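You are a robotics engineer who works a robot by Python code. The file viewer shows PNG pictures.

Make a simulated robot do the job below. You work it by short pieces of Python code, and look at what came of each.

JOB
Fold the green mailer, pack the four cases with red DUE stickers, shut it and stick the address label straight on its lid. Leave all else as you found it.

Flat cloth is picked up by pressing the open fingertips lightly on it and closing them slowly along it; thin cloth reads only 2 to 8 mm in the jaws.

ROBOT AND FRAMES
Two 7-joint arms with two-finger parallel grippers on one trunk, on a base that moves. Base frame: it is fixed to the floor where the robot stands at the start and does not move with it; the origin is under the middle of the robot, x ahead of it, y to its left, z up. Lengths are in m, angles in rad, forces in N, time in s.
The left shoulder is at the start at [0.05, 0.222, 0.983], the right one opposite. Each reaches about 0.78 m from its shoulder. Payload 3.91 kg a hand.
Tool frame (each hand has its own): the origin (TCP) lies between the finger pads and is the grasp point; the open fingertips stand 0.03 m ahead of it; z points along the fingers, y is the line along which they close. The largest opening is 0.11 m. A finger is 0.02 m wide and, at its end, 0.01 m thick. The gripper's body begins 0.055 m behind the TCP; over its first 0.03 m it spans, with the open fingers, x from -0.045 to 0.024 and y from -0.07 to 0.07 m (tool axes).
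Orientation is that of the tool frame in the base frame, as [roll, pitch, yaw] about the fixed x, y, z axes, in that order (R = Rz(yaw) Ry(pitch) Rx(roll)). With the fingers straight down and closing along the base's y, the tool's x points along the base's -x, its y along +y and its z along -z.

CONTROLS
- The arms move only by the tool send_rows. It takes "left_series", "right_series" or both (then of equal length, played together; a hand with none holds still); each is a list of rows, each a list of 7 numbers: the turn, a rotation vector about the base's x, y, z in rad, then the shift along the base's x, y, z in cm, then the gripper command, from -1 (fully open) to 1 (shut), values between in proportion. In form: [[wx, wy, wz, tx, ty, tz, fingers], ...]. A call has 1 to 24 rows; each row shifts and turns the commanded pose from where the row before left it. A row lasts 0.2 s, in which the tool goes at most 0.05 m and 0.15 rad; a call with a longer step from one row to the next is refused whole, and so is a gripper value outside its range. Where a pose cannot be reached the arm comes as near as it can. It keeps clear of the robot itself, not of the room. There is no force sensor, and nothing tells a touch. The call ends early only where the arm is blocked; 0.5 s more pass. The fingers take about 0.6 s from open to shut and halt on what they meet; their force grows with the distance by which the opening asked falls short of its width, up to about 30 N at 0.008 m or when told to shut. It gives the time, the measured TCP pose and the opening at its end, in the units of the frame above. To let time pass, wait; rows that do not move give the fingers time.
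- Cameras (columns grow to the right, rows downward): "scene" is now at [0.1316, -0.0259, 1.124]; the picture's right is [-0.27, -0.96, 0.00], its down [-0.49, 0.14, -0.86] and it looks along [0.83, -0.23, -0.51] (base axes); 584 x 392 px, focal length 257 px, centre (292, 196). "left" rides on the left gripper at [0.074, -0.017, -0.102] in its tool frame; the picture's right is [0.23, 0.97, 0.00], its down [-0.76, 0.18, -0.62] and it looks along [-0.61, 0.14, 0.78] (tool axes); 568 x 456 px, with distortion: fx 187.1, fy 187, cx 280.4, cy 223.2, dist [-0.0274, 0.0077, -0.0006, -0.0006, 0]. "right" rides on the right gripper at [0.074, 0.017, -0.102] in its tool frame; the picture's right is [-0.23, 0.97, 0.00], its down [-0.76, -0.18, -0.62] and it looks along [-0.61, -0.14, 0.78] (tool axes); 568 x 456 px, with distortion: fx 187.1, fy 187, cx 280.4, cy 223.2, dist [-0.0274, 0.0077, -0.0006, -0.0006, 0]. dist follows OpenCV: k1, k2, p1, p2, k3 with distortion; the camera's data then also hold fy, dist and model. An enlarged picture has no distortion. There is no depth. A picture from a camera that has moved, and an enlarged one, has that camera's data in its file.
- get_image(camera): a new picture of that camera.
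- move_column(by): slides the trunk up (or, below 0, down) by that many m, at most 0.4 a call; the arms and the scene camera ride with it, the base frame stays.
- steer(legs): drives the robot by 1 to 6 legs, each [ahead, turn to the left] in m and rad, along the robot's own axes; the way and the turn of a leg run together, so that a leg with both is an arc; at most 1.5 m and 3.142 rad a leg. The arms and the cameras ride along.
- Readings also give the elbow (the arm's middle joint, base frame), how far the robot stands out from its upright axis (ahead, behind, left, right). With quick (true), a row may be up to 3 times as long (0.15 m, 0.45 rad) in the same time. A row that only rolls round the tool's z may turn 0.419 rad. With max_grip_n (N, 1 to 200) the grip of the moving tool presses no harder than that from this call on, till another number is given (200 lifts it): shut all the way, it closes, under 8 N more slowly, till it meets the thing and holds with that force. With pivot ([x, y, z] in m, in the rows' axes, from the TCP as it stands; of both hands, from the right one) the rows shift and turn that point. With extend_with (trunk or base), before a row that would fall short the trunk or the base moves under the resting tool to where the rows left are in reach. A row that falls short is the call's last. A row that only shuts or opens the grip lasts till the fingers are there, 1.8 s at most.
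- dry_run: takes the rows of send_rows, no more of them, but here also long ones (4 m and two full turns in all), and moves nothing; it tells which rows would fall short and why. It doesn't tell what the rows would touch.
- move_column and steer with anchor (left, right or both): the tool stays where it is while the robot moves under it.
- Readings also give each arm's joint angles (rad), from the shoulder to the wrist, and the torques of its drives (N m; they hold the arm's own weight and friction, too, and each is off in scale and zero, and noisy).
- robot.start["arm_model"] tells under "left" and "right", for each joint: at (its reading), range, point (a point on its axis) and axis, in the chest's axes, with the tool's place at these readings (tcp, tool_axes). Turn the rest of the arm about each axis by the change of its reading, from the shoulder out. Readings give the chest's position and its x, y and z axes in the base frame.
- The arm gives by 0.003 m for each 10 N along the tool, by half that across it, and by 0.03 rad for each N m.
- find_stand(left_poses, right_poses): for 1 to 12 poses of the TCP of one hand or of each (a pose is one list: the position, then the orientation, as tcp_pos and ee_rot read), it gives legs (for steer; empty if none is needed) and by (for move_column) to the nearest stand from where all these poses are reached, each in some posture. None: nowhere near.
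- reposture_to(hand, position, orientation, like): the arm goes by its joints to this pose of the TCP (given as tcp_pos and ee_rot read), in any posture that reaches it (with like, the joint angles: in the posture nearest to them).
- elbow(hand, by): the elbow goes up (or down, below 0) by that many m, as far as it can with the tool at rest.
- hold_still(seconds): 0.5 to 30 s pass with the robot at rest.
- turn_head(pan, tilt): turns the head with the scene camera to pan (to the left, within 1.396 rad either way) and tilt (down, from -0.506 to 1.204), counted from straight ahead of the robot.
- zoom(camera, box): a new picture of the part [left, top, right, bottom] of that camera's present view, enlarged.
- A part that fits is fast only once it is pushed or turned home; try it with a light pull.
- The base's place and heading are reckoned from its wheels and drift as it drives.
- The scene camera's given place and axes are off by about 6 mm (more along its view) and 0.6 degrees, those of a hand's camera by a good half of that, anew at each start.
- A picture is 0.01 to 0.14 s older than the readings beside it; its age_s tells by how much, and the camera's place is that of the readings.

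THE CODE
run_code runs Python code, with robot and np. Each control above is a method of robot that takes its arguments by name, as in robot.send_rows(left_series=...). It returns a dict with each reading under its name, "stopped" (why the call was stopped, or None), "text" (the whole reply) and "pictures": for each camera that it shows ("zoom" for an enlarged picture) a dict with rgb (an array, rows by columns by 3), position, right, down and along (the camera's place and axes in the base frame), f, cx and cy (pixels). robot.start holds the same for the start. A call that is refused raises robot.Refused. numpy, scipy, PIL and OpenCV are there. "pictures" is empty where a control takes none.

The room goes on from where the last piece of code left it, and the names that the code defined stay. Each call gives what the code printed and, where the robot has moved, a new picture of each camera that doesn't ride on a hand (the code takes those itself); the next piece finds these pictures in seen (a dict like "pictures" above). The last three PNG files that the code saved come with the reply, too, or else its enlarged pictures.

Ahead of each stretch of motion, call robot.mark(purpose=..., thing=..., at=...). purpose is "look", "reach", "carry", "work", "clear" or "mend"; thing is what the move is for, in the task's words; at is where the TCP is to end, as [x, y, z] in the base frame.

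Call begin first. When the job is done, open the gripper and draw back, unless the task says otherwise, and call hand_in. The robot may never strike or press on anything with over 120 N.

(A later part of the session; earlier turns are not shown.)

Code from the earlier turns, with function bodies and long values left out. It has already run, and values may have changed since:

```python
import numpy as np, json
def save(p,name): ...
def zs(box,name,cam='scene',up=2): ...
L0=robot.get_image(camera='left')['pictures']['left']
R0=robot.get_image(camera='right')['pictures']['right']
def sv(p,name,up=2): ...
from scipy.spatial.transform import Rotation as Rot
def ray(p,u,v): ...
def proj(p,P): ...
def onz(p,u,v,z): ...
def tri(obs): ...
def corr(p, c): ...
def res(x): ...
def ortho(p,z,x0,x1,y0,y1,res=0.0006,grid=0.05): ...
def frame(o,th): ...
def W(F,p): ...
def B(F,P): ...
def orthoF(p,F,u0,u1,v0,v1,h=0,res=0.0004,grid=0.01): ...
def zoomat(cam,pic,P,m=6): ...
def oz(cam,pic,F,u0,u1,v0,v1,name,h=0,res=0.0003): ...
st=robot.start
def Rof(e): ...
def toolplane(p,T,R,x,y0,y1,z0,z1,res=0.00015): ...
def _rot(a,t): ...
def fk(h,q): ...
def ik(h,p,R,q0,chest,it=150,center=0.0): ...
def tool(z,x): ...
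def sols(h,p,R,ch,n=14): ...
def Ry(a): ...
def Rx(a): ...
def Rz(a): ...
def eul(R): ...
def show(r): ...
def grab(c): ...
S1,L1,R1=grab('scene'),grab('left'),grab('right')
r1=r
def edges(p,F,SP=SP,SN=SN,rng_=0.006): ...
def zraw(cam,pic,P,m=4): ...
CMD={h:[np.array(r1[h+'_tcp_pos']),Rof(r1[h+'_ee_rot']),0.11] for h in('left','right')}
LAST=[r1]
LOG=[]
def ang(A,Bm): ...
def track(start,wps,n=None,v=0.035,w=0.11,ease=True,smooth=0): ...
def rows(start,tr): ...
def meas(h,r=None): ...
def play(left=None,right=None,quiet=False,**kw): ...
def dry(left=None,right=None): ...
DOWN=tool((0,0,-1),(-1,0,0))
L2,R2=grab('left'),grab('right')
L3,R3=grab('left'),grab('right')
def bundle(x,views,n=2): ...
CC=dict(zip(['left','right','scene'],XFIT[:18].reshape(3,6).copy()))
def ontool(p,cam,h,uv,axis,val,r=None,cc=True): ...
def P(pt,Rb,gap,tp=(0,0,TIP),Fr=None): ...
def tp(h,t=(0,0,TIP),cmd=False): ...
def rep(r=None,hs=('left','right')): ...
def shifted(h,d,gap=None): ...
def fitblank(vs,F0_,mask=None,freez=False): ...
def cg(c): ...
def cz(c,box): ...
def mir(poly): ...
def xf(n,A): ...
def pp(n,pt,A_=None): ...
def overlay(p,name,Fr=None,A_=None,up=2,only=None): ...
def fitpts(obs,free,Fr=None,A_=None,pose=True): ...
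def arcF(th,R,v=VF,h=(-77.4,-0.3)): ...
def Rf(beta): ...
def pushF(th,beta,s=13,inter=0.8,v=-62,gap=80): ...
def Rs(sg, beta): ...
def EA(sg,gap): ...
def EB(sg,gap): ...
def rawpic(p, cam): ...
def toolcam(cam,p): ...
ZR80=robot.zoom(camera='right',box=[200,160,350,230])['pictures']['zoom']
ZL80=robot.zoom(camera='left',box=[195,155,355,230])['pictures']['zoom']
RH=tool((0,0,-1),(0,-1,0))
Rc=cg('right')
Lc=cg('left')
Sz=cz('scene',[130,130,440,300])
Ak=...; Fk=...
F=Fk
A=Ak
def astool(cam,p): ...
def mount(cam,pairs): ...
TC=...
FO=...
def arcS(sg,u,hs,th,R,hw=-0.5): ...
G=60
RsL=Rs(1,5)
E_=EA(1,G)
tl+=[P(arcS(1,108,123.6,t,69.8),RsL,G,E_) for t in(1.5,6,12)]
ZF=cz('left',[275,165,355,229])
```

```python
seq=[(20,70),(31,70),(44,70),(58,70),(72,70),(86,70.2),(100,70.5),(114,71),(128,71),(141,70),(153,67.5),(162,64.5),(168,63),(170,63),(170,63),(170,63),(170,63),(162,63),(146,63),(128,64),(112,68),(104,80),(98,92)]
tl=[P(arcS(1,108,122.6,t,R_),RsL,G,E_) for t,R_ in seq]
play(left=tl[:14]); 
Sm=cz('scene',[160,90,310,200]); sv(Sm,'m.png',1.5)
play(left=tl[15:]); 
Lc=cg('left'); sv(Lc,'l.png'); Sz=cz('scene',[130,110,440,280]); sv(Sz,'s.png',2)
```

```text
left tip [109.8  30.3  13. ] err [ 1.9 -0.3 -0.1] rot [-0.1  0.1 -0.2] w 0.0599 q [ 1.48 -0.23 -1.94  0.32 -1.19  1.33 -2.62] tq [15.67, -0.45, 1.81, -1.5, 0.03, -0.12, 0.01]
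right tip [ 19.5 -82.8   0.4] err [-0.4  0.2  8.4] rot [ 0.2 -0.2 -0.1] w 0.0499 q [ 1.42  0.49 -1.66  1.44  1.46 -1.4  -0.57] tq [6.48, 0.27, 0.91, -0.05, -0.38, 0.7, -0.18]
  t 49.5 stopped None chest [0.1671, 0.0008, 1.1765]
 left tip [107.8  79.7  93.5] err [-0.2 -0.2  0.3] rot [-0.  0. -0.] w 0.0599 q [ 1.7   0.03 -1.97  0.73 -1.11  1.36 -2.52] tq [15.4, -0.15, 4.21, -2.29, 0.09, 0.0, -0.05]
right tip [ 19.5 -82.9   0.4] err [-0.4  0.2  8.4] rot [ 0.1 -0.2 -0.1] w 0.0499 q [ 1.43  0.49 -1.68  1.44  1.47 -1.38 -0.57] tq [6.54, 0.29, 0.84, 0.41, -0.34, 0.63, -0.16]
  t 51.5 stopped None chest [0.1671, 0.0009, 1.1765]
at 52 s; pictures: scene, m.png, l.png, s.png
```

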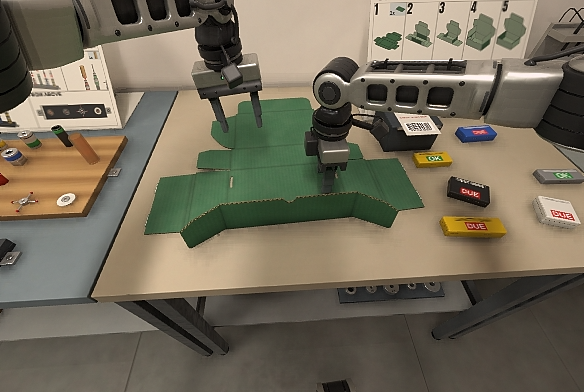

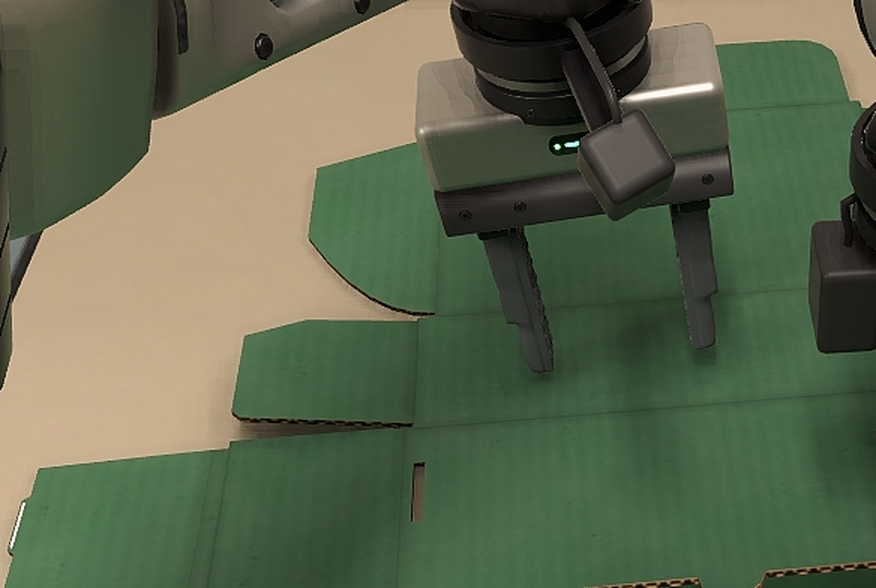

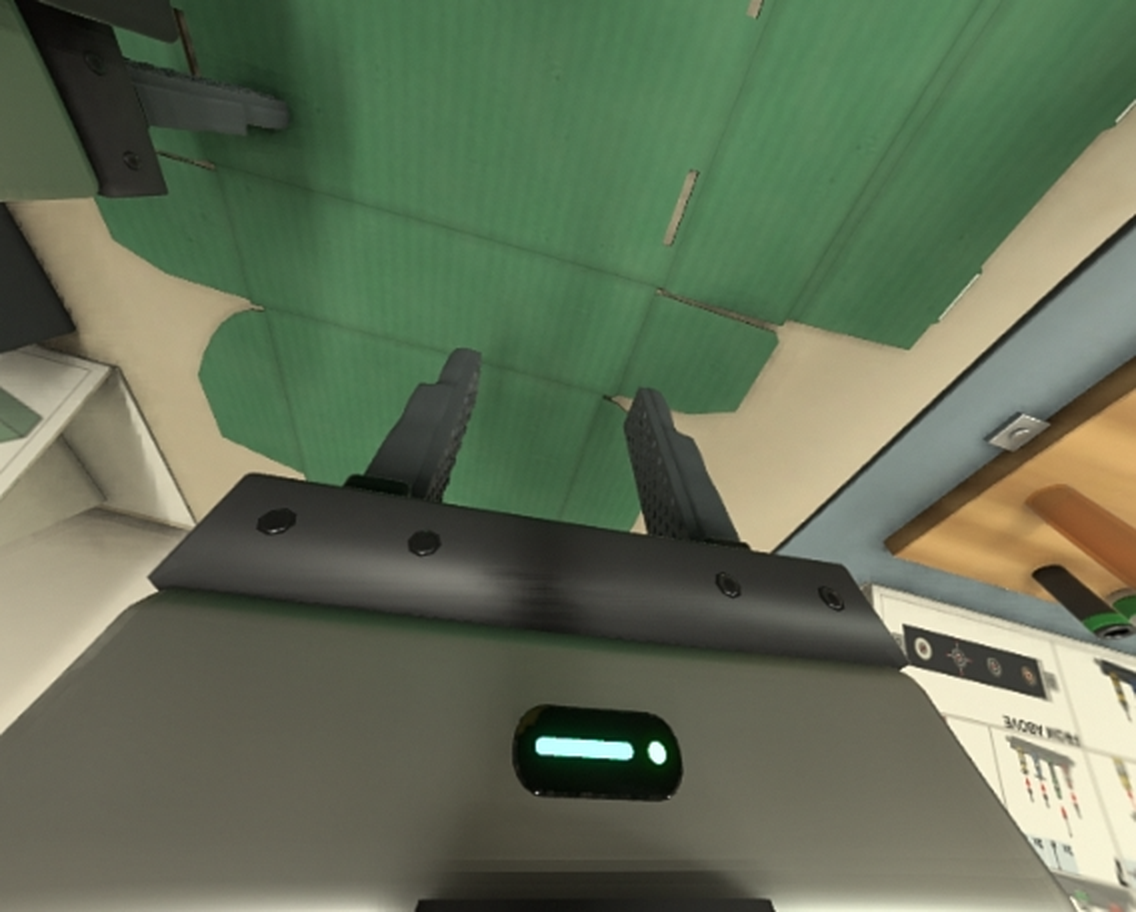

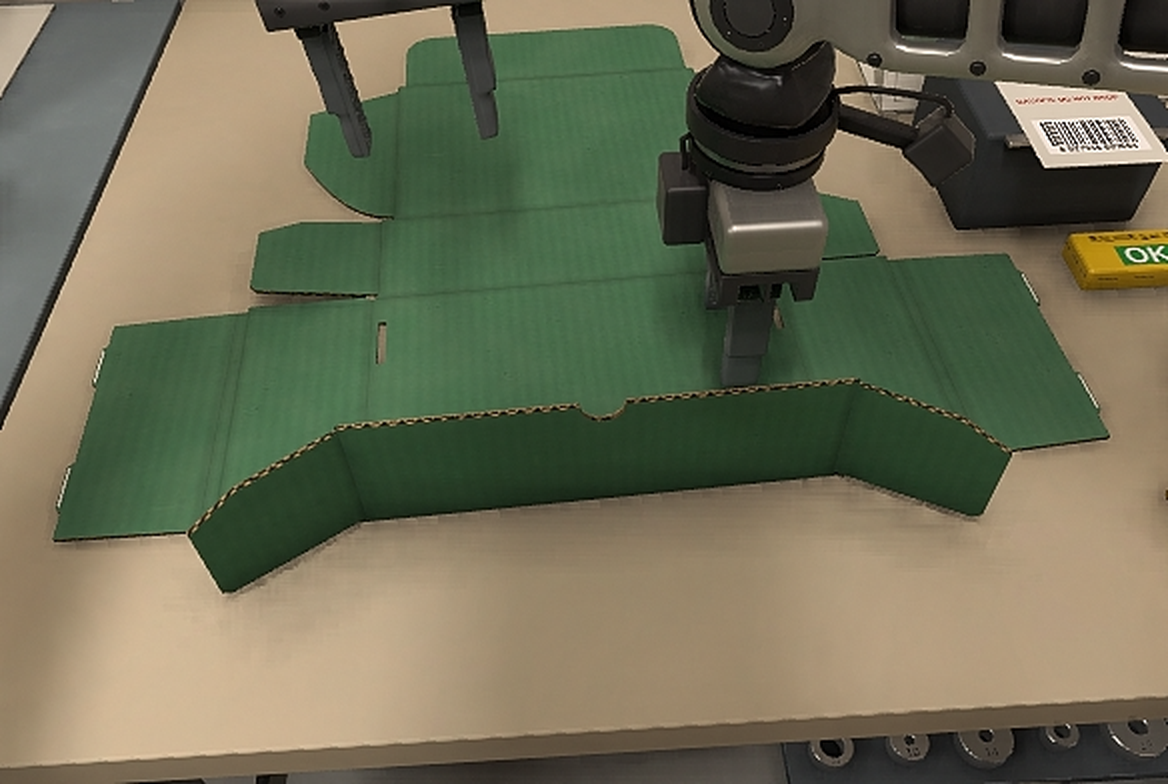

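```python
Fk,Ak=fitpts([(Sz,'siL',(-73.3,273.4),(54,540)),(Sz,'siL',(73.3,273.4),(115,328)),(Sz,'siR',(-73.3,-273.4),(1110,435)),(Sz,'siR',(73.3,-273.4),(1008,254)),
 (Lc,'siL',(73.3,273.4),(909,349)),(Lc,'beL',(134.2,194.1),(737,411)),(Lc,'beL',(84.5,194.1),(778,339)),(Lc,'floor',(79.2,120),(657,289)),(Sz,'beL',(134.2,194.1),(259,234)),(Sz,'beL',(84.5,194.1),(251,287))],['beL'])
F=Fk;A=Ak
def pushS(sg,u,hs,L,th,beta,s=12,inter=0.8,gap=50):
    t=np.radians(th); h=np.array([hs,-1.2]); d=np.array([np.cos(t),np.sin(t)]); n=np.array([np.sin(t),-np.cos(t)])
    if th+beta<90:
        K=h+d*(L-inter)+n*1.3; b=np.radians(beta); E=K-s*np.array([np.sin(b),np.cos(b)])
    else: E=h+d*(L-s)+n*1.3
    return P((u,sg*E[0],E[1]),Rs(sg,beta),gap,EA(sg,gap))
pe=lambda t,b,**k: pushS(1,108,122.8,74.1,t,b,**k)
tl=track(CMD['left'],[P((108,185,55),Rs(1,14),52,EA(1,52)),P((108,203,18),Rs(1,20),50,EA(1,50)),P((108,199,4),Rs(1,22),50,EA(1,50))],n=7,smooth=1)
tl+=[pe(t,b) for t,b in[(13,23),(20,24),(30,25),(42,25),(56,25),(72,25),(90,24),(108,23),(126,21),(143,19),(157,17),(166,16),(170,16)]]
dry(left=tl)
robot.mark(purpose='mend',thing='fold the left back ear of the mailer',at=tl[-1][0].tolist())
play(left=tl+[tl[-1]]*2)
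Sm=cz('scene',[160,90,310,200]); sv(Sm,'m.png',1.5)
```

```text
pose [ 0.7 -0.8 -0.1] {'beL': np.float64(9.6)} res [ 0.  2.  0.  1.  0.  1. -2. -1. -0.  1. -2.  2.  2.  1. -1. -1.  1. -0.
 -0.  2.]
every row is in reach
 left tip [108.   36.9  17.4] err [ 0.1 -1.  -0.3] rot [ 0.3  0.2 -0.1] w 0.0502 q [ 1.5  -0.02 -1.9   0.6  -1.09  1.19 -2.62] tq [15.37, -0.13, 3.22, -1.22, 0.18, -0.36, -0.03]
right tip [ 19.2 -82.2   0.4] err [-0.2  0.   8.4] rot [-0.1 -0.1 -0.2] w 0.0499 q [ 1.42  0.49 -1.69  1.43  1.47 -1.37 -0.57] tq [6.19, -0.34, 0.99, 0.35, -0.19, 0.67, -0.19]
  t 56.0 stopped None chest [0.1666, 0.0, 1.1824]
at 56 s; pictures: scene, m.png
```

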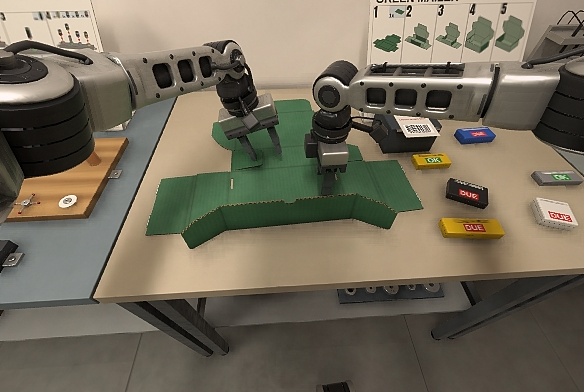

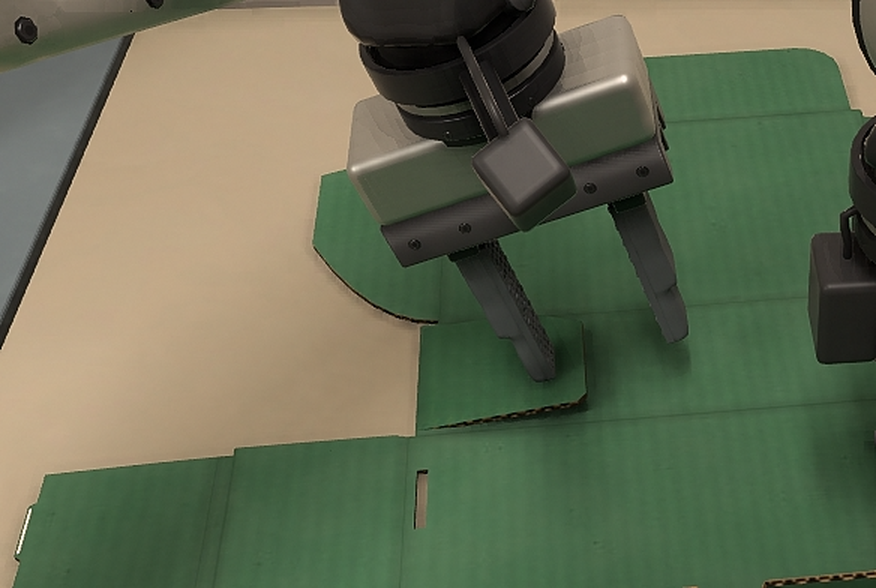

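```python
tl=[pe(t,b) for t,b in[(163,16),(148,15),(130,14),(113,13)]]
tl+=track(tl[-1],[P((104,92,92),Rs(1,10),40),P((40,110,104),Rs(1,5),20),P((-70,140,100),Rs(1,1),0),P((-122,153,80),DOWN,0),P((-130,154,45),DOWN,0),P((-130,154,18),DOWN,0)],n=10,smooth=1)
robot.mark(purpose='reach',thing='left front ear of the mailer',at=tl[-1][0].tolist())
play(left=tl)
Lc=cg('left'); sv(Lc,'l.png'); Sz=cz('scene',[130,110,440,280]); sv(Sz,'s.png',2)
Rc=cg('right'); sv(Rc,'r.png')
```

```text
left tip [-131.3  153.6   16.9] err [-1.3 -0.4 -1.1] rot [-0.   0.1  0.2] w 0.0 q [ 1.87  0.52 -2.21  2.09 -1.58  1.02 -1.66] tq [11.19, 0.07, 5.25, 0.05, 0.05, 0.04, -0.07]
right tip [ 19.2 -82.1   0.4] err [-0.2  0.1  8.4] rot [ 0.1 -0.  -0.1] w 0.0501 q [ 1.42  0.49 -1.69  1.43  1.47 -1.37 -0.57] tq [6.41, -0.12, 0.93, 0.27, -0.23, 0.71, -0.18]
  t 59.7 stopped None chest [0.1667, 0.0, 1.1822]
at 60 s; pictures: scene, l.png, s.png, r.png
```

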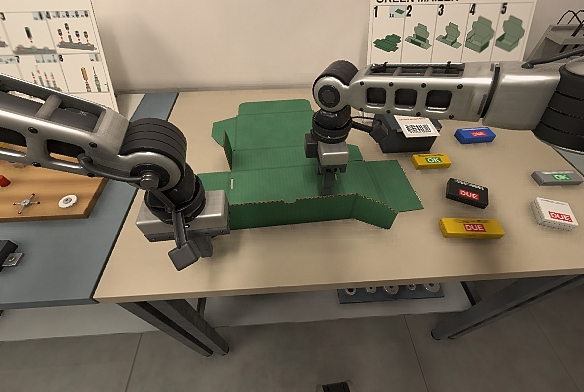

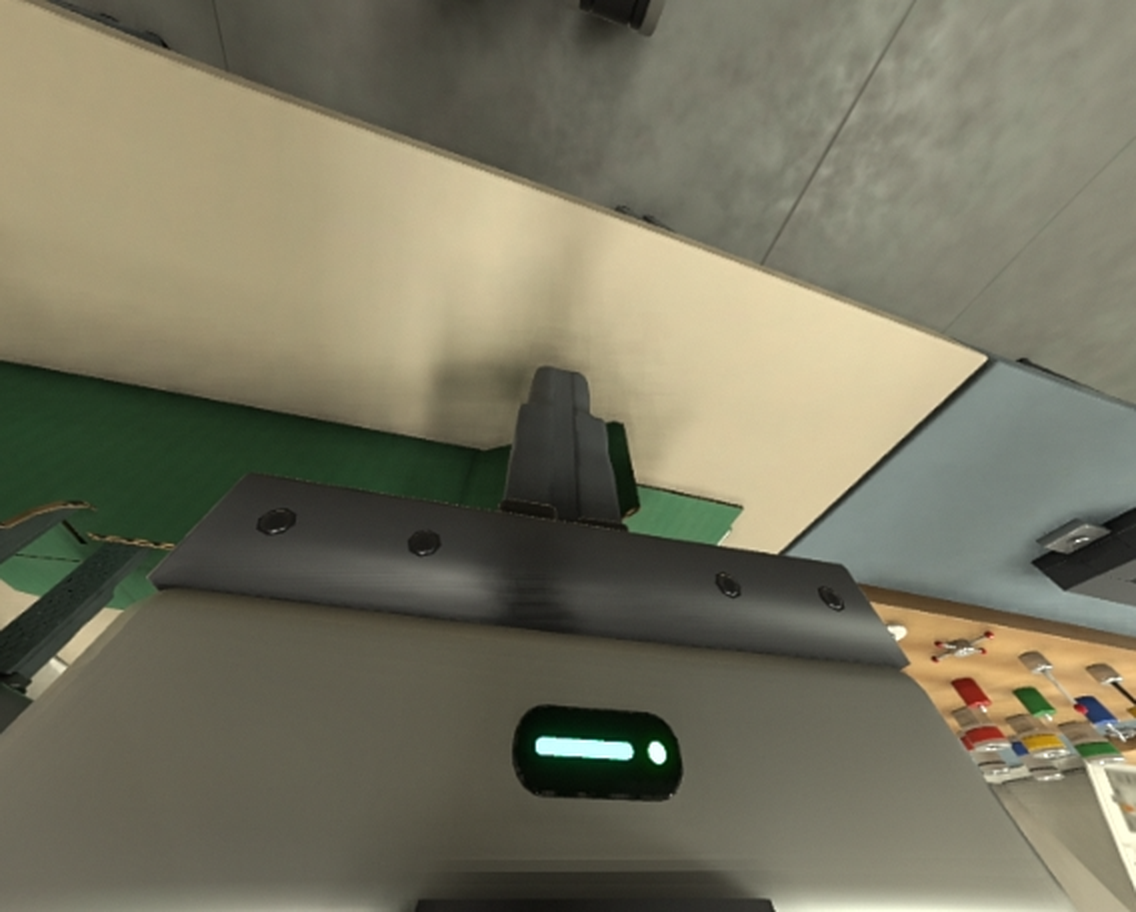

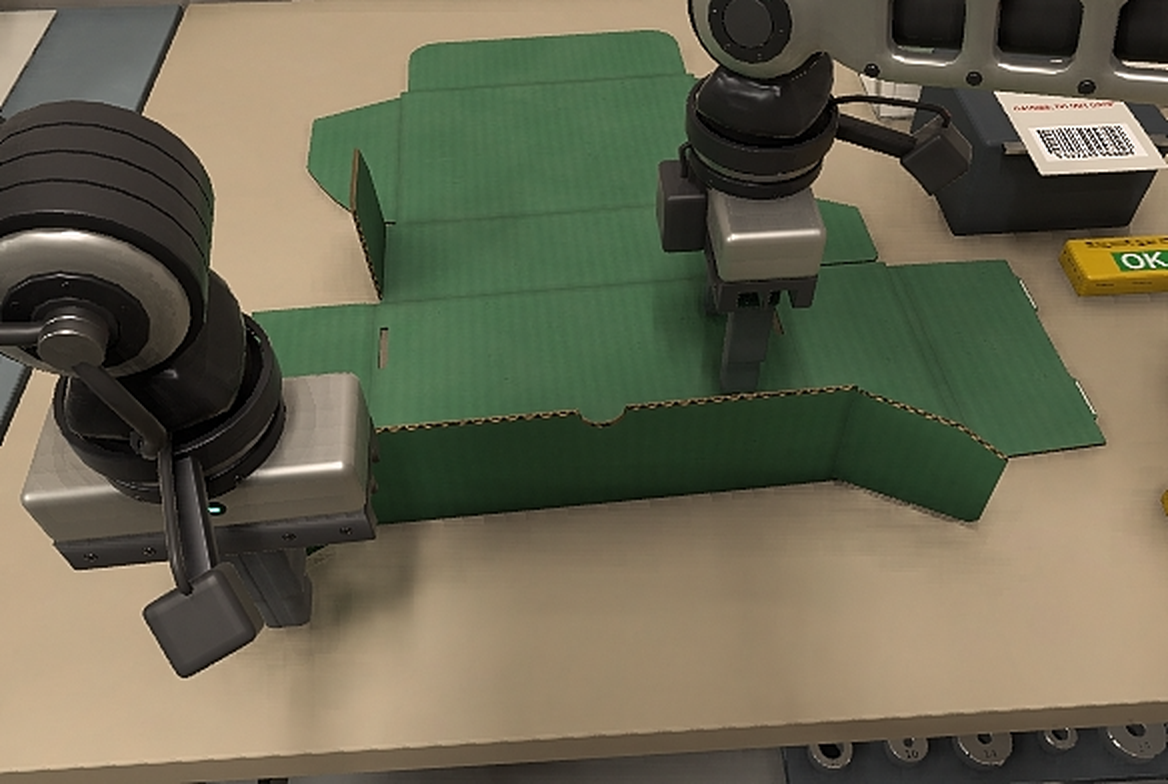

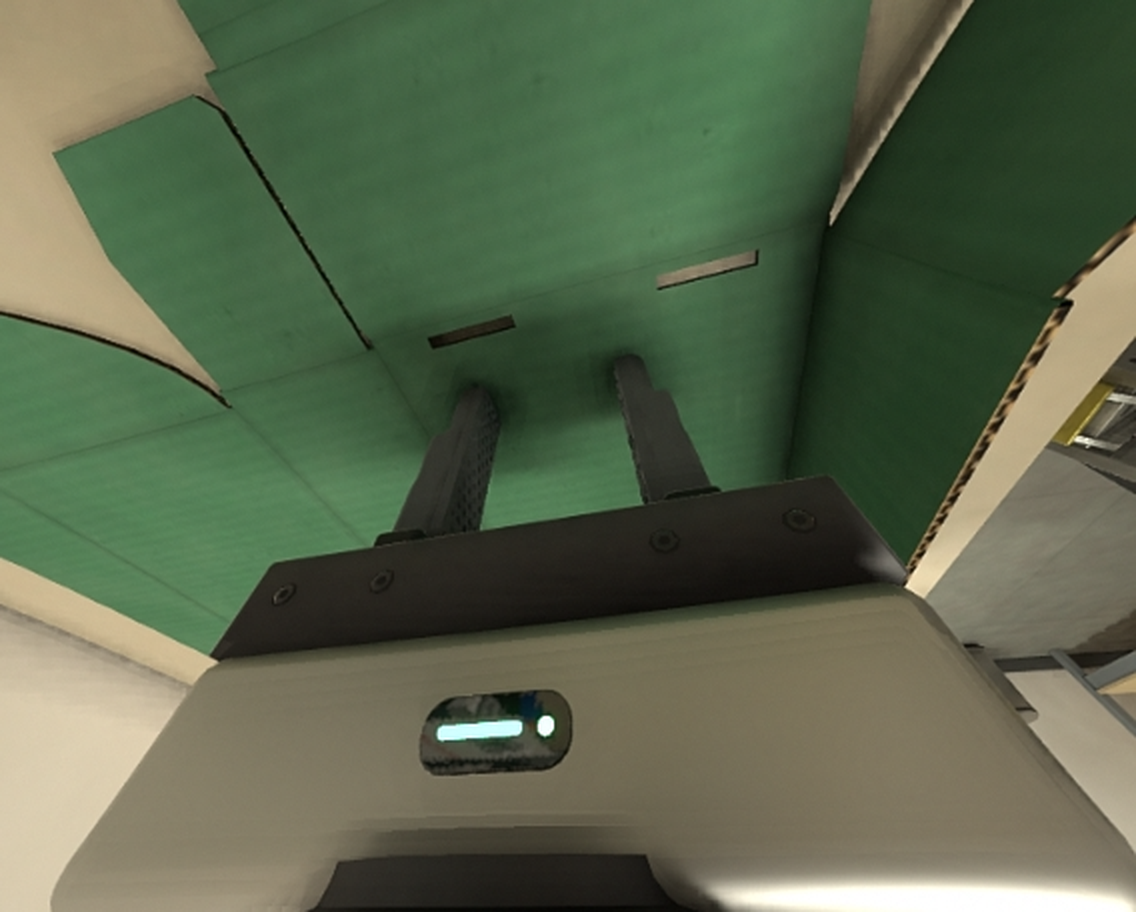

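```python
Fk,Ak=fitpts([(Sz,'siR',(-73.3,-273.4),(1105,443)),(Sz,'siR',(73.3,-273.4),(1005,261)),(Sz,'floor',(79.2,120),(381,303)),(Sz,'duL',(276,175.3),(314,119)),
 (Rc,'floor',(79.2,-120),(371,348)),(Rc,'front',(-151.7,-120),(1061,304)),(Sz,'beL',(134.2,194.1),(358,149)),(Sz,'beL',(84.5,194.1),(355,206))],['beL'],A_={**A,'beL':90})
```

```text
pose [ 0.8  0.2 -0.4] {'beL': np.float64(87.9)} res [ 1.  0.  0. -1. -1.  0.  1.  3.  1. -0. -1. -0.  1.  1. -1. -2.]
at 60 s; pictures: none, as the robot has not moved
```

```python
F=Fk;A=Ak
def earC(sg,phi,t=52,dv=0):
    f=np.radians(phi); d=np.array([np.sin(f),np.cos(f)]); n=np.array([-np.cos(f),np.sin(f)])
    c=np.array([-79.2,120+dv])+t*d+n*(1.3+10*abs(n[0])+14*abs(n[1])); return (c[0],sg*c[1],16)
tl=[P(earC(1,f,dv=1.5),DOWN,0) for f in(-27,-12,8,30,53,76,99,122,143,160,171,174,174,174,174,174,166,150)]
tl+=[P(earC(1,133,t=60),DOWN,0),P(earC(1,120,t=78),DOWN,0),P((10,75,16),DOWN,12),P((19,55,10),DOWN,32),P((22,46,1),DOWN,40),P((22,45,-8),DOWN,40)]
robot.mark(purpose='work',thing='fold the left front ear of the mailer in',at=tl[-1][0].tolist())
dry(left=tl); play(left=tl)
Lc=cg('left'); sv(Lc,'l.png'); Sz=cz('scene',[130,110,440,280]); sv(Sz,'s.png',2)
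```

```text
every row is in reach
STOP t: 62.3
left_tcp_pos: [0.6136, 0.0623, 0.9064]
left_ee_rot: [3.123, -0.008, -3.137]
left_grip_width: 0.0
left_joint angles: [1.775, 0.29, -2.128, 1.599, -1.365, 1.098, -1.936]
left_joint torques: [12.65, 0.14, 5.45, -1.41, -0.01, 0.05, -0.07]
left_elbow: [0.5047, 0.2879, 1.227]
right_tcp_pos: [0.6664, -0.1303, 0.8929]
right_ee_rot: [3.141, -0.007, -1.604]
right_grip_width: 0.0501
right_joint angles: [1.429, 0.496, -1.684, 1.428, 1.47, -1.382, -0.59]
right_joint torques: [12.35, 0.52, 3.8, 0.46, 0.04, -0.26, -0.05]
right_elbow: [0.4843, -0.348, 1.1398]
left joints allow a turn about the tool's z of: [1.047, -5.061]
trunk travel left (down, up): [-0.424, 0.059]
robot x, y, heading: [0.1669, -0.0041, 0.001]
stands out: [0.555, 0.293, 0.36, 0.412]
chest position: [0.1683, -0.001, 1.1808]
chest axes: [[1.0, -0.0012, 0.0004], [0.0012, 1.0, 0.0], [-0.0004, 0.0, 1.0]]
head pan, tilt: [-0.127, 0.88]
stopped in row 11 (right hand): the arm was blocked; the commanded pose is now the measured one
 left tip [-33.8 104.9  14.3] err [-55.6  59.4  22.3] rot [1.1 0.5 1.1] w 0.0 q [ 1.78  0.29 -2.13  1.6  -1.36  1.1  -1.94] tq [12.65, 0.14, 5.45, -1.41, -0.01, 0.05, -0.07]
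right tip [ 22.  -87.5   0.8] err [ 2.8 -5.   8.8] rot [-0.4  0.   0. ] w 0.0501 q [ 1.43  0.5  -1.68  1.43  1.47 -1.38 -0.59] tq [12.35, 0.52, 3.8, 0.46, 0.04, -0.26, -0.05]
  t 62.3 stopped stopped in row 11 (right hand): the arm was blocked; the commanded pose is now the measured one chest [0.1683, -0.001, 1.1808]
at 62 s; pictures: scene, l.png, s.png
```

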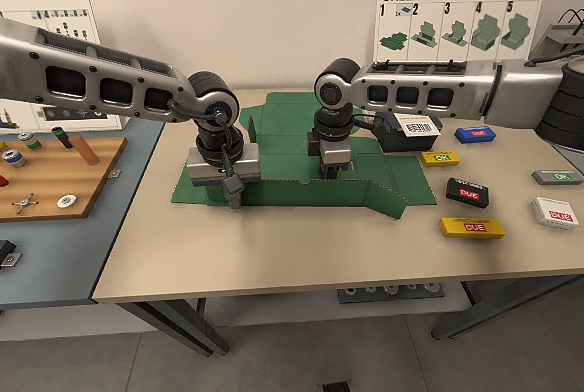

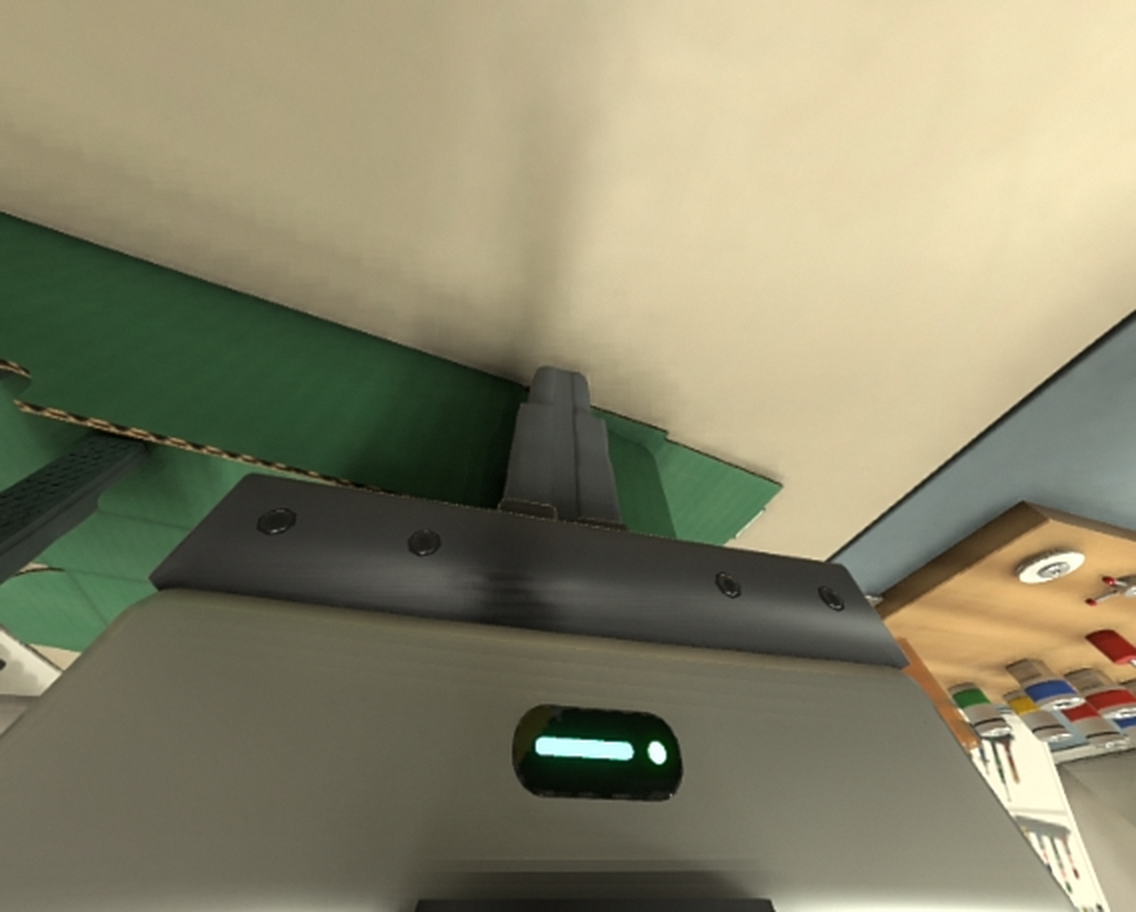

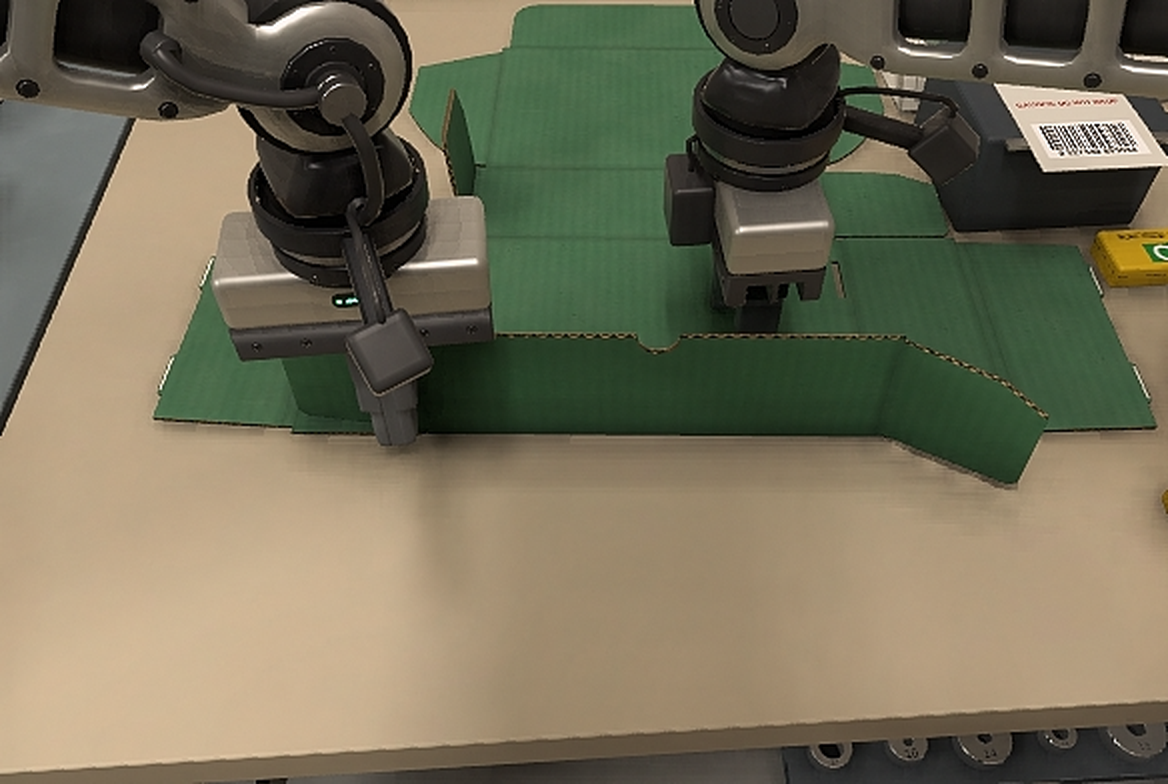

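```python
def sync(*hs):
    for h in hs or('left','right'):
        p,R=meas(h); CMD[h]=[p,R,CMD[h][2]]
sync(); CMD['left'][2]=0.0
Rc=cg('right'); sv(Rc,'r.png')
Z2=cz('scene',[360,95,500,190]); sv(Z2,'a.png')
Fold=F
Fk,Ak=fitpts([(Sz,'siR',(-73.3,-273.4),(1156,427)),(Sz,'siR',(73.3,-273.4),(1078,247)),(Sz,'siL',(-73.3,273.4),(154,418)),(Sz,'duL',(276,175.3),(419,68)),
 (Sz,'front',(-151.7,-120),(905,337)),(Sz,'feR',(-134.2,-194.1),(1048,413)),(Lc,'siL',(-73.3,273.4),(782,484)),(Sz,'beL',(134.2,194.1),(453,89))],['front','feR','beL'])
overlay(Sz,'s.png',Fk,{**Ak,'feL':10})
```

```text
pose [ 39.5 -42.1  -7. ] {'front': np.float64(93.5), 'feR': np.float64(-27.3), 'beL': np.float64(86.0)} res [-0.  1. -2. -0.  1.  3.  1.  1. -1. -0.  1.  0. -2.  3.  0.  1.]
at 62 s; pictures: r.png, a.png, s.png
```

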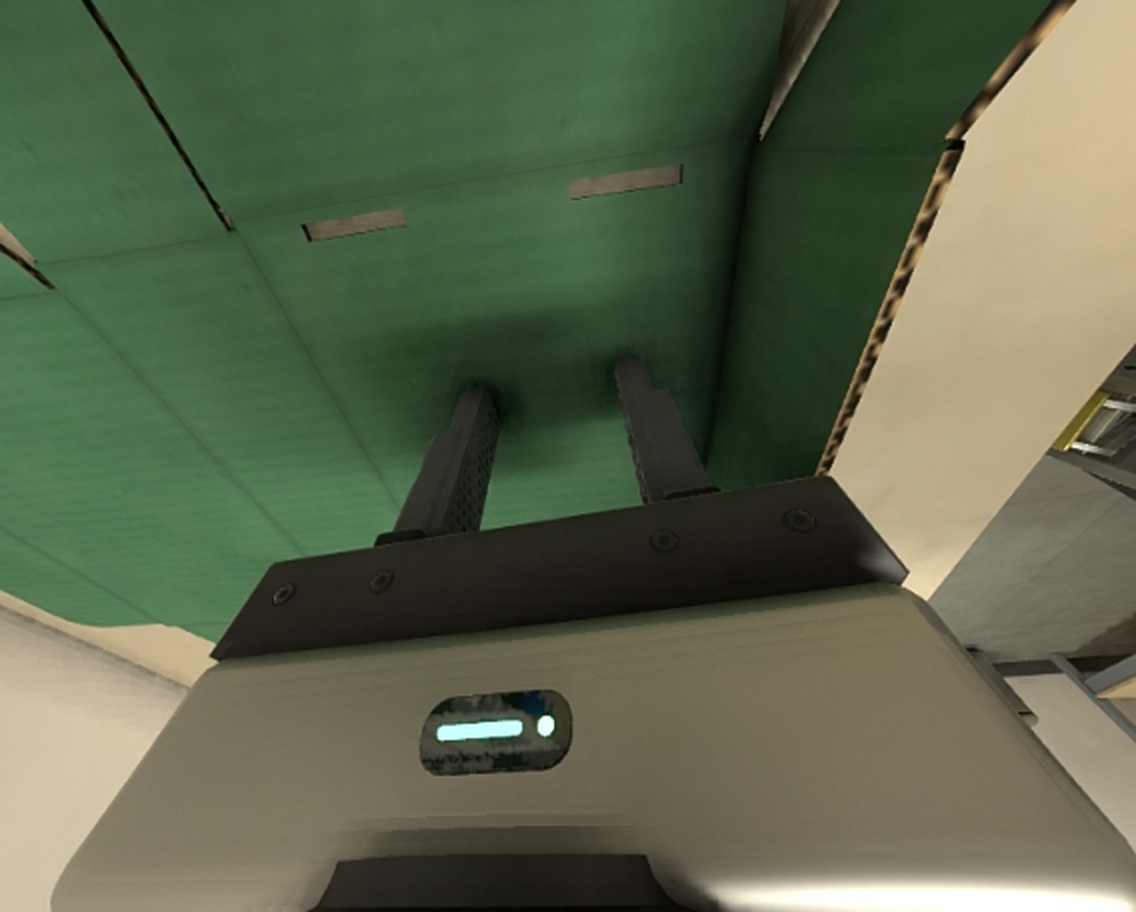

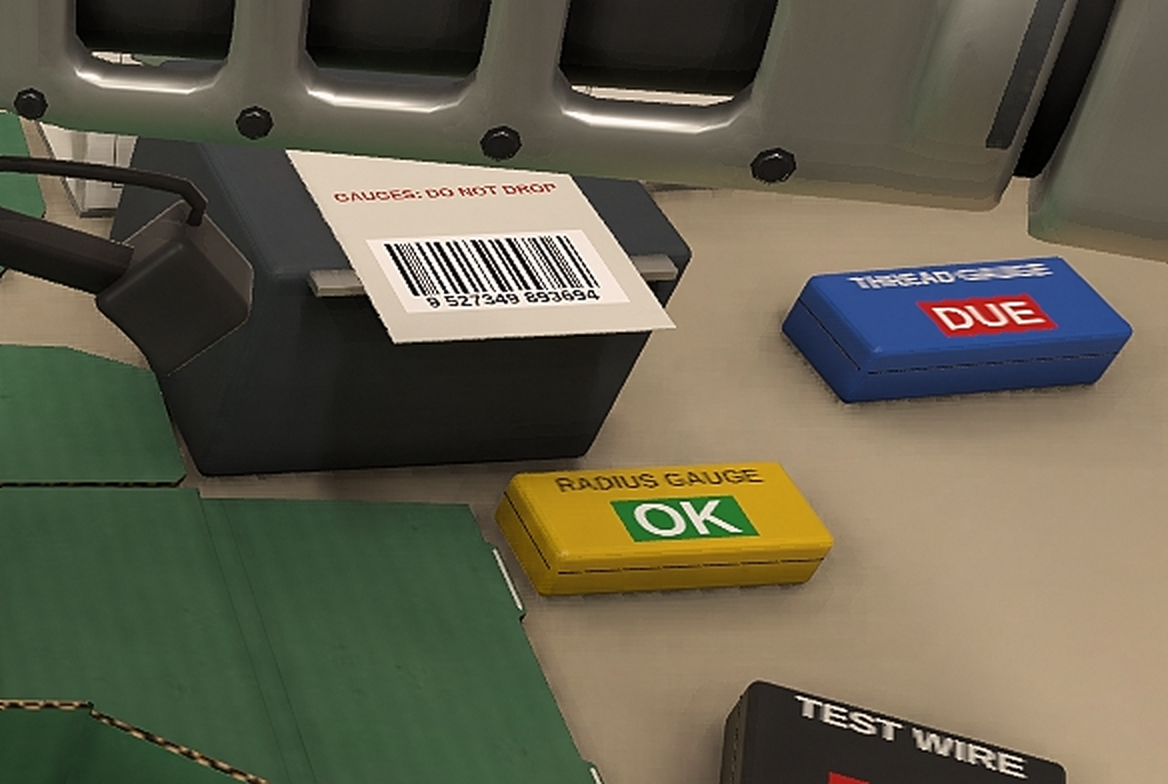

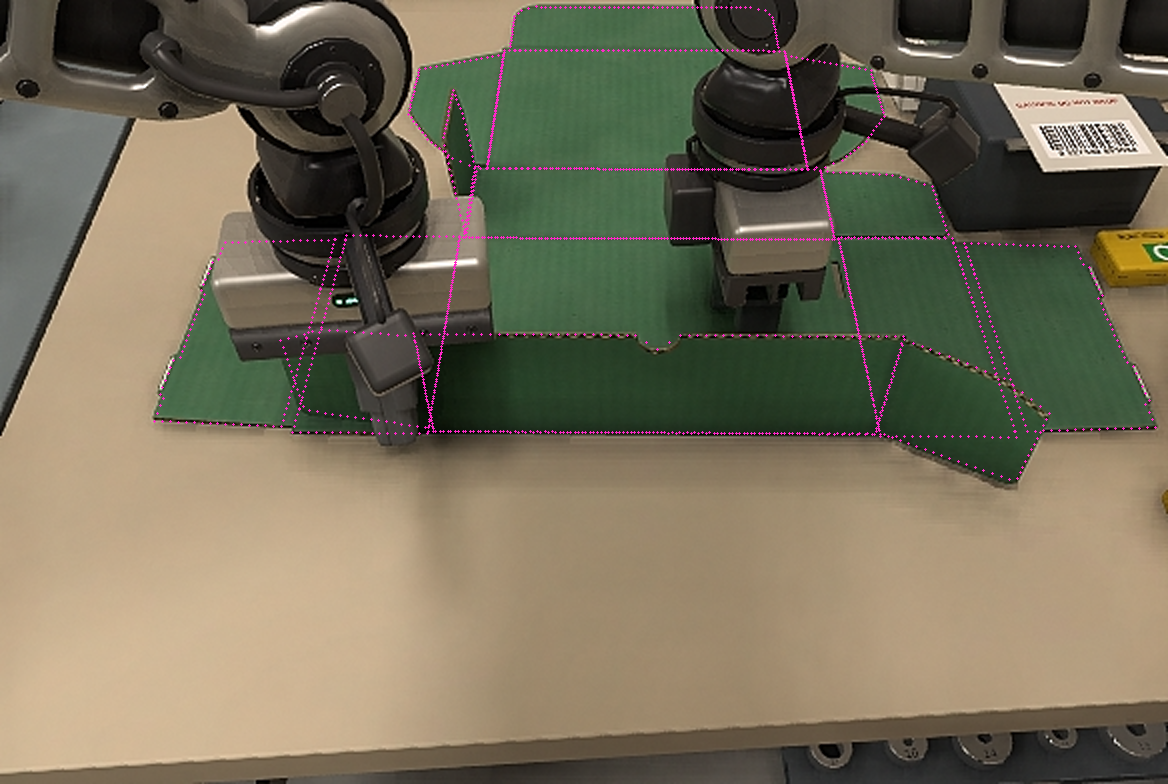

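```python
F=Fk; A={**Ak,'feL':10}
Forig=frame([0.6202,-0.0411,0.8661],-0.0668)
Ft=frame(W(Forig,[-0.030,0.008,0]),Forig['th'])
print('R now',tp('right'),'L now',tp('left'))
def lerpF(Fa,Fb,s): return frame(Fa['o']+(Fb['o']-Fa['o'])*s,Fa['th']+(Fb['th']-Fa['th'])*s)
tr=[P((-11,-50,3),RH,56),P((-11,-56,3.5),RH,85),P((-12,-60,2.5),RH,110),P((-12.5,-60,-1),RH,110),P((-12.5,-60,-4),RH,110),P((-12.5,-60,-4),RH,110)]
tl=track(CMD['left'],[P((-112,150,17),DOWN,0),P((-134,154,17),DOWN,0)],n=6)
ss=[0.04,0.14,0.3,0.48,0.66,0.83,0.95,1.0]
tr+=[P((-12.5,-60,-4),RH,110,Fr=lerpF(F,Ft,s_)) for s_ in ss]
tl+=[P((-134,154,17),DOWN,0,Fr=lerpF(F,Ft,s_)) for s_ in ss]
dry(tl,tr)
robot.mark(purpose='mend',thing='slide the mailer blank back into free room',at=tr[-1][0].tolist())
F=Ft; play(tl,tr)
Lc=cg('left'); sv(Lc,'l.png'); Sz=cz('scene',[130,110,440,300]); sv(Sz,'s.png',2)
Rc=cg('right'); sv(Rc,'r.png')
```

```text
R now [-11.8 -47.2   0.8] L now [-90.8 137.   14.3]
every row is in reach
 left tip [-135.8  154.8   17.8] err [-1.9  0.7  0.8] rot [ 0.1 -0.2 -0.2] w 0.0 q [ 1.86  0.62 -2.22  2.3  -1.72  1.06 -1.57] tq [9.78, -0.33, 4.29, 0.48, -0.07, -0.01, -0.01]
right tip [-10.8 -59.2   1.2] err [1.7 0.8 5.2] rot [ 0.   0.  -0.2] w 0.1085 q [ 1.41  0.53 -1.71  1.8   1.39 -1.39 -0.21] tq [6.69, -0.11, 1.45, 2.6, 0.69, 0.01, -0.12]
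  t 66.2 stopped None chest [0.1687, 0.0008, 1.184]
at 66 s; pictures: scene, l.png, s.png, r.png
```

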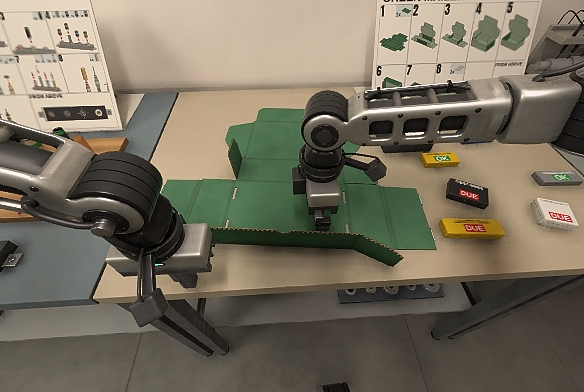

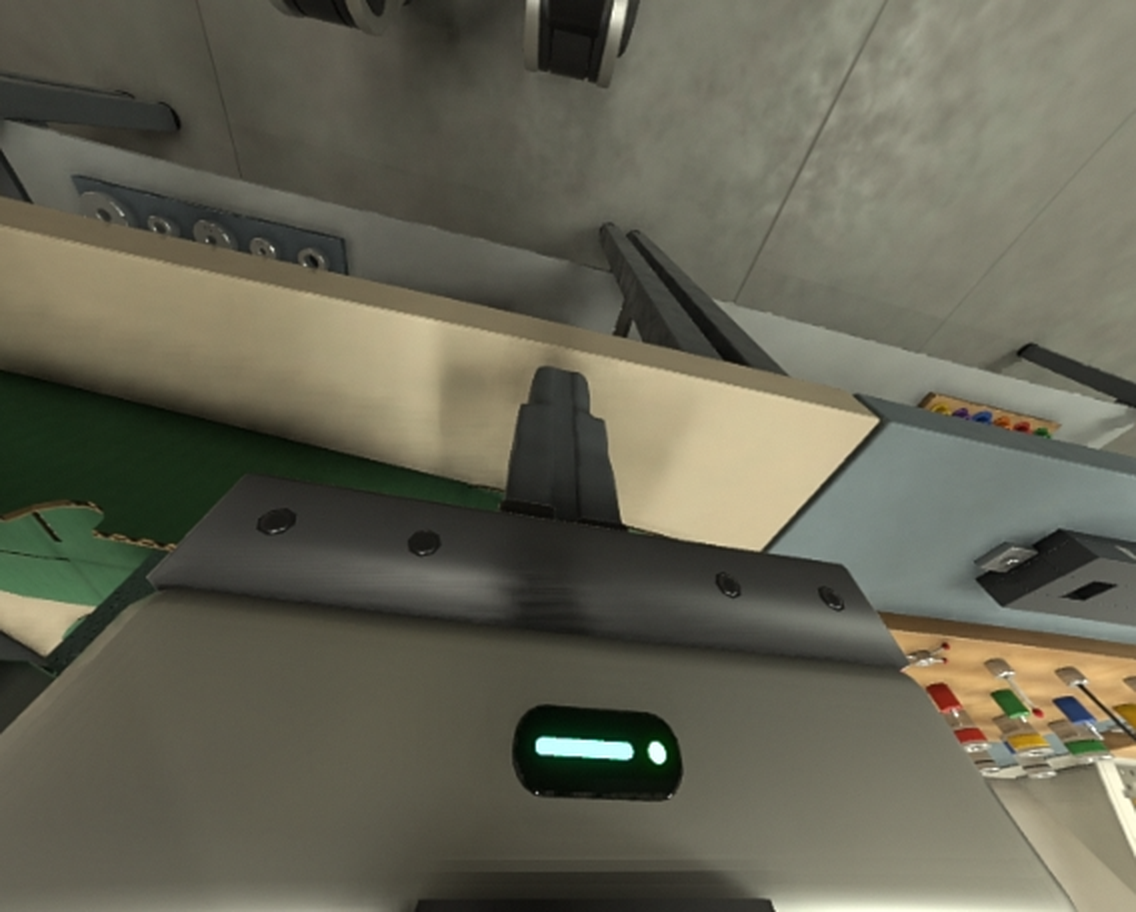

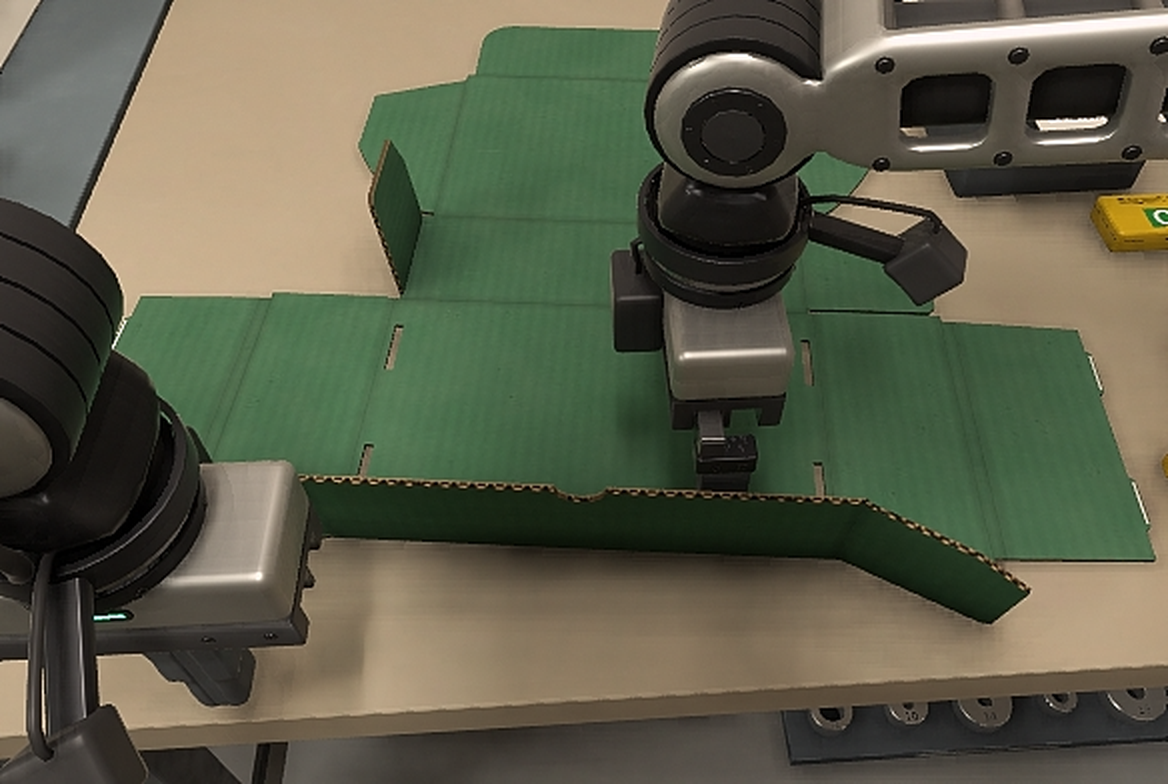

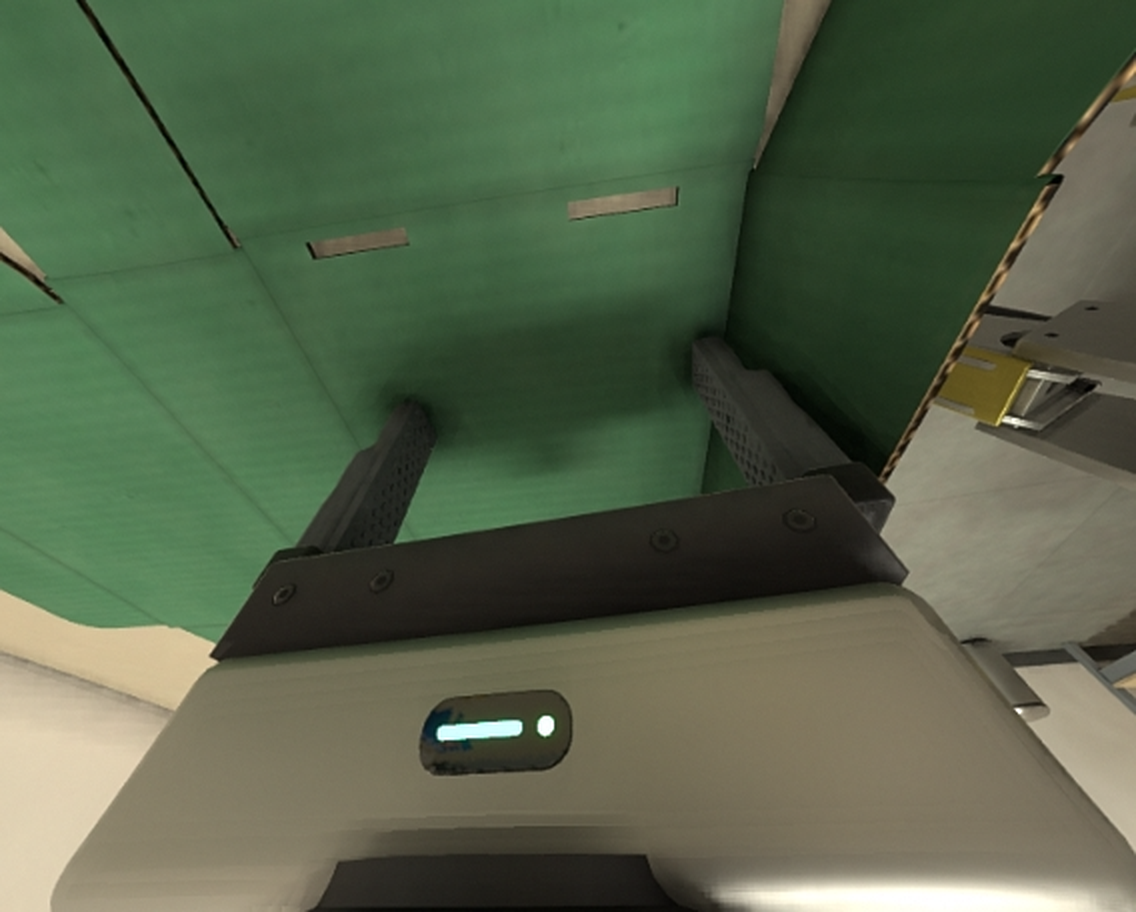

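```python
Fk,Ak=fitpts([(Sz,'siR',(-73.3,-273.4),(1154,560)),(Sz,'siR',(73.3,-273.4),(1077,331)),(Sz,'siL',(73.3,273.4),(141,297)),(Sz,'duL',(276,175.3),(375,96)),
 (Sz,'front',(-151.7,-120),(868,500)),(Sz,'feR',(-134.2,-194.1),(1030,590)),(Rc,'floor',(79.2,-120),(238,249)),(Rc,'back',(151.7,-111.4),(62,302)),(Rc,'front',(-151.7,-120),(1051,181)),(Sz,'beL',(134.2,194.1),(388,141))],['front','feR','beL'])
F=Fk;A=Ak; print(np.degrees(F['th']),F['o'],B(Forig,F['o'])); rep()
Zl=cz('left',[200,215,350,290]); overlay(Zl,'l.png',only=['feL','front','soL'])
Zs=cz('scene',[160,205,240,259]); overlay(Zs,'s.png',only=['feL','front','soL'])
```

```text
pose [ 8.8 -8.8 -6.4] {'front': np.float64(82.4), 'feR': np.float64(-25.6), 'beL': np.float64(84.8)} res [ 1.  0. -0. -0.  2. -1.  1.  1. -3. -7. -3. -1.  1. -1. -0.  3.  2. -0.
 -0. -1.]
-10.216289748190755 [ 0.599  -0.0405  0.8661] [-0.0212 -0.0008  0.    ]
 left tip [-162.   146.4   17.8] err [-2.   0.5  0.8] rot [ 0.2 -0.2 -0.2] w 0.0 q [ 1.86  0.62 -2.22  2.3  -1.72  1.06 -1.57] tq [9.78, -0.33, 4.29, 0.48, -0.07, -0.01, -0.01]
right tip [-13.9 -52.3   1.2] err [1.6 1.  5.2] rot [-0.   0.  -0.2] w 0.1085 q [ 1.41  0.53 -1.71  1.8   1.39 -1.39 -0.21] tq [6.69, -0.11, 1.45, 2.6, 0.69, 0.01, -0.12]
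  t 66.2 stopped None chest [0.1687, 0.0008, 1.184]
at 66 s; pictures: l.png, s.png
```

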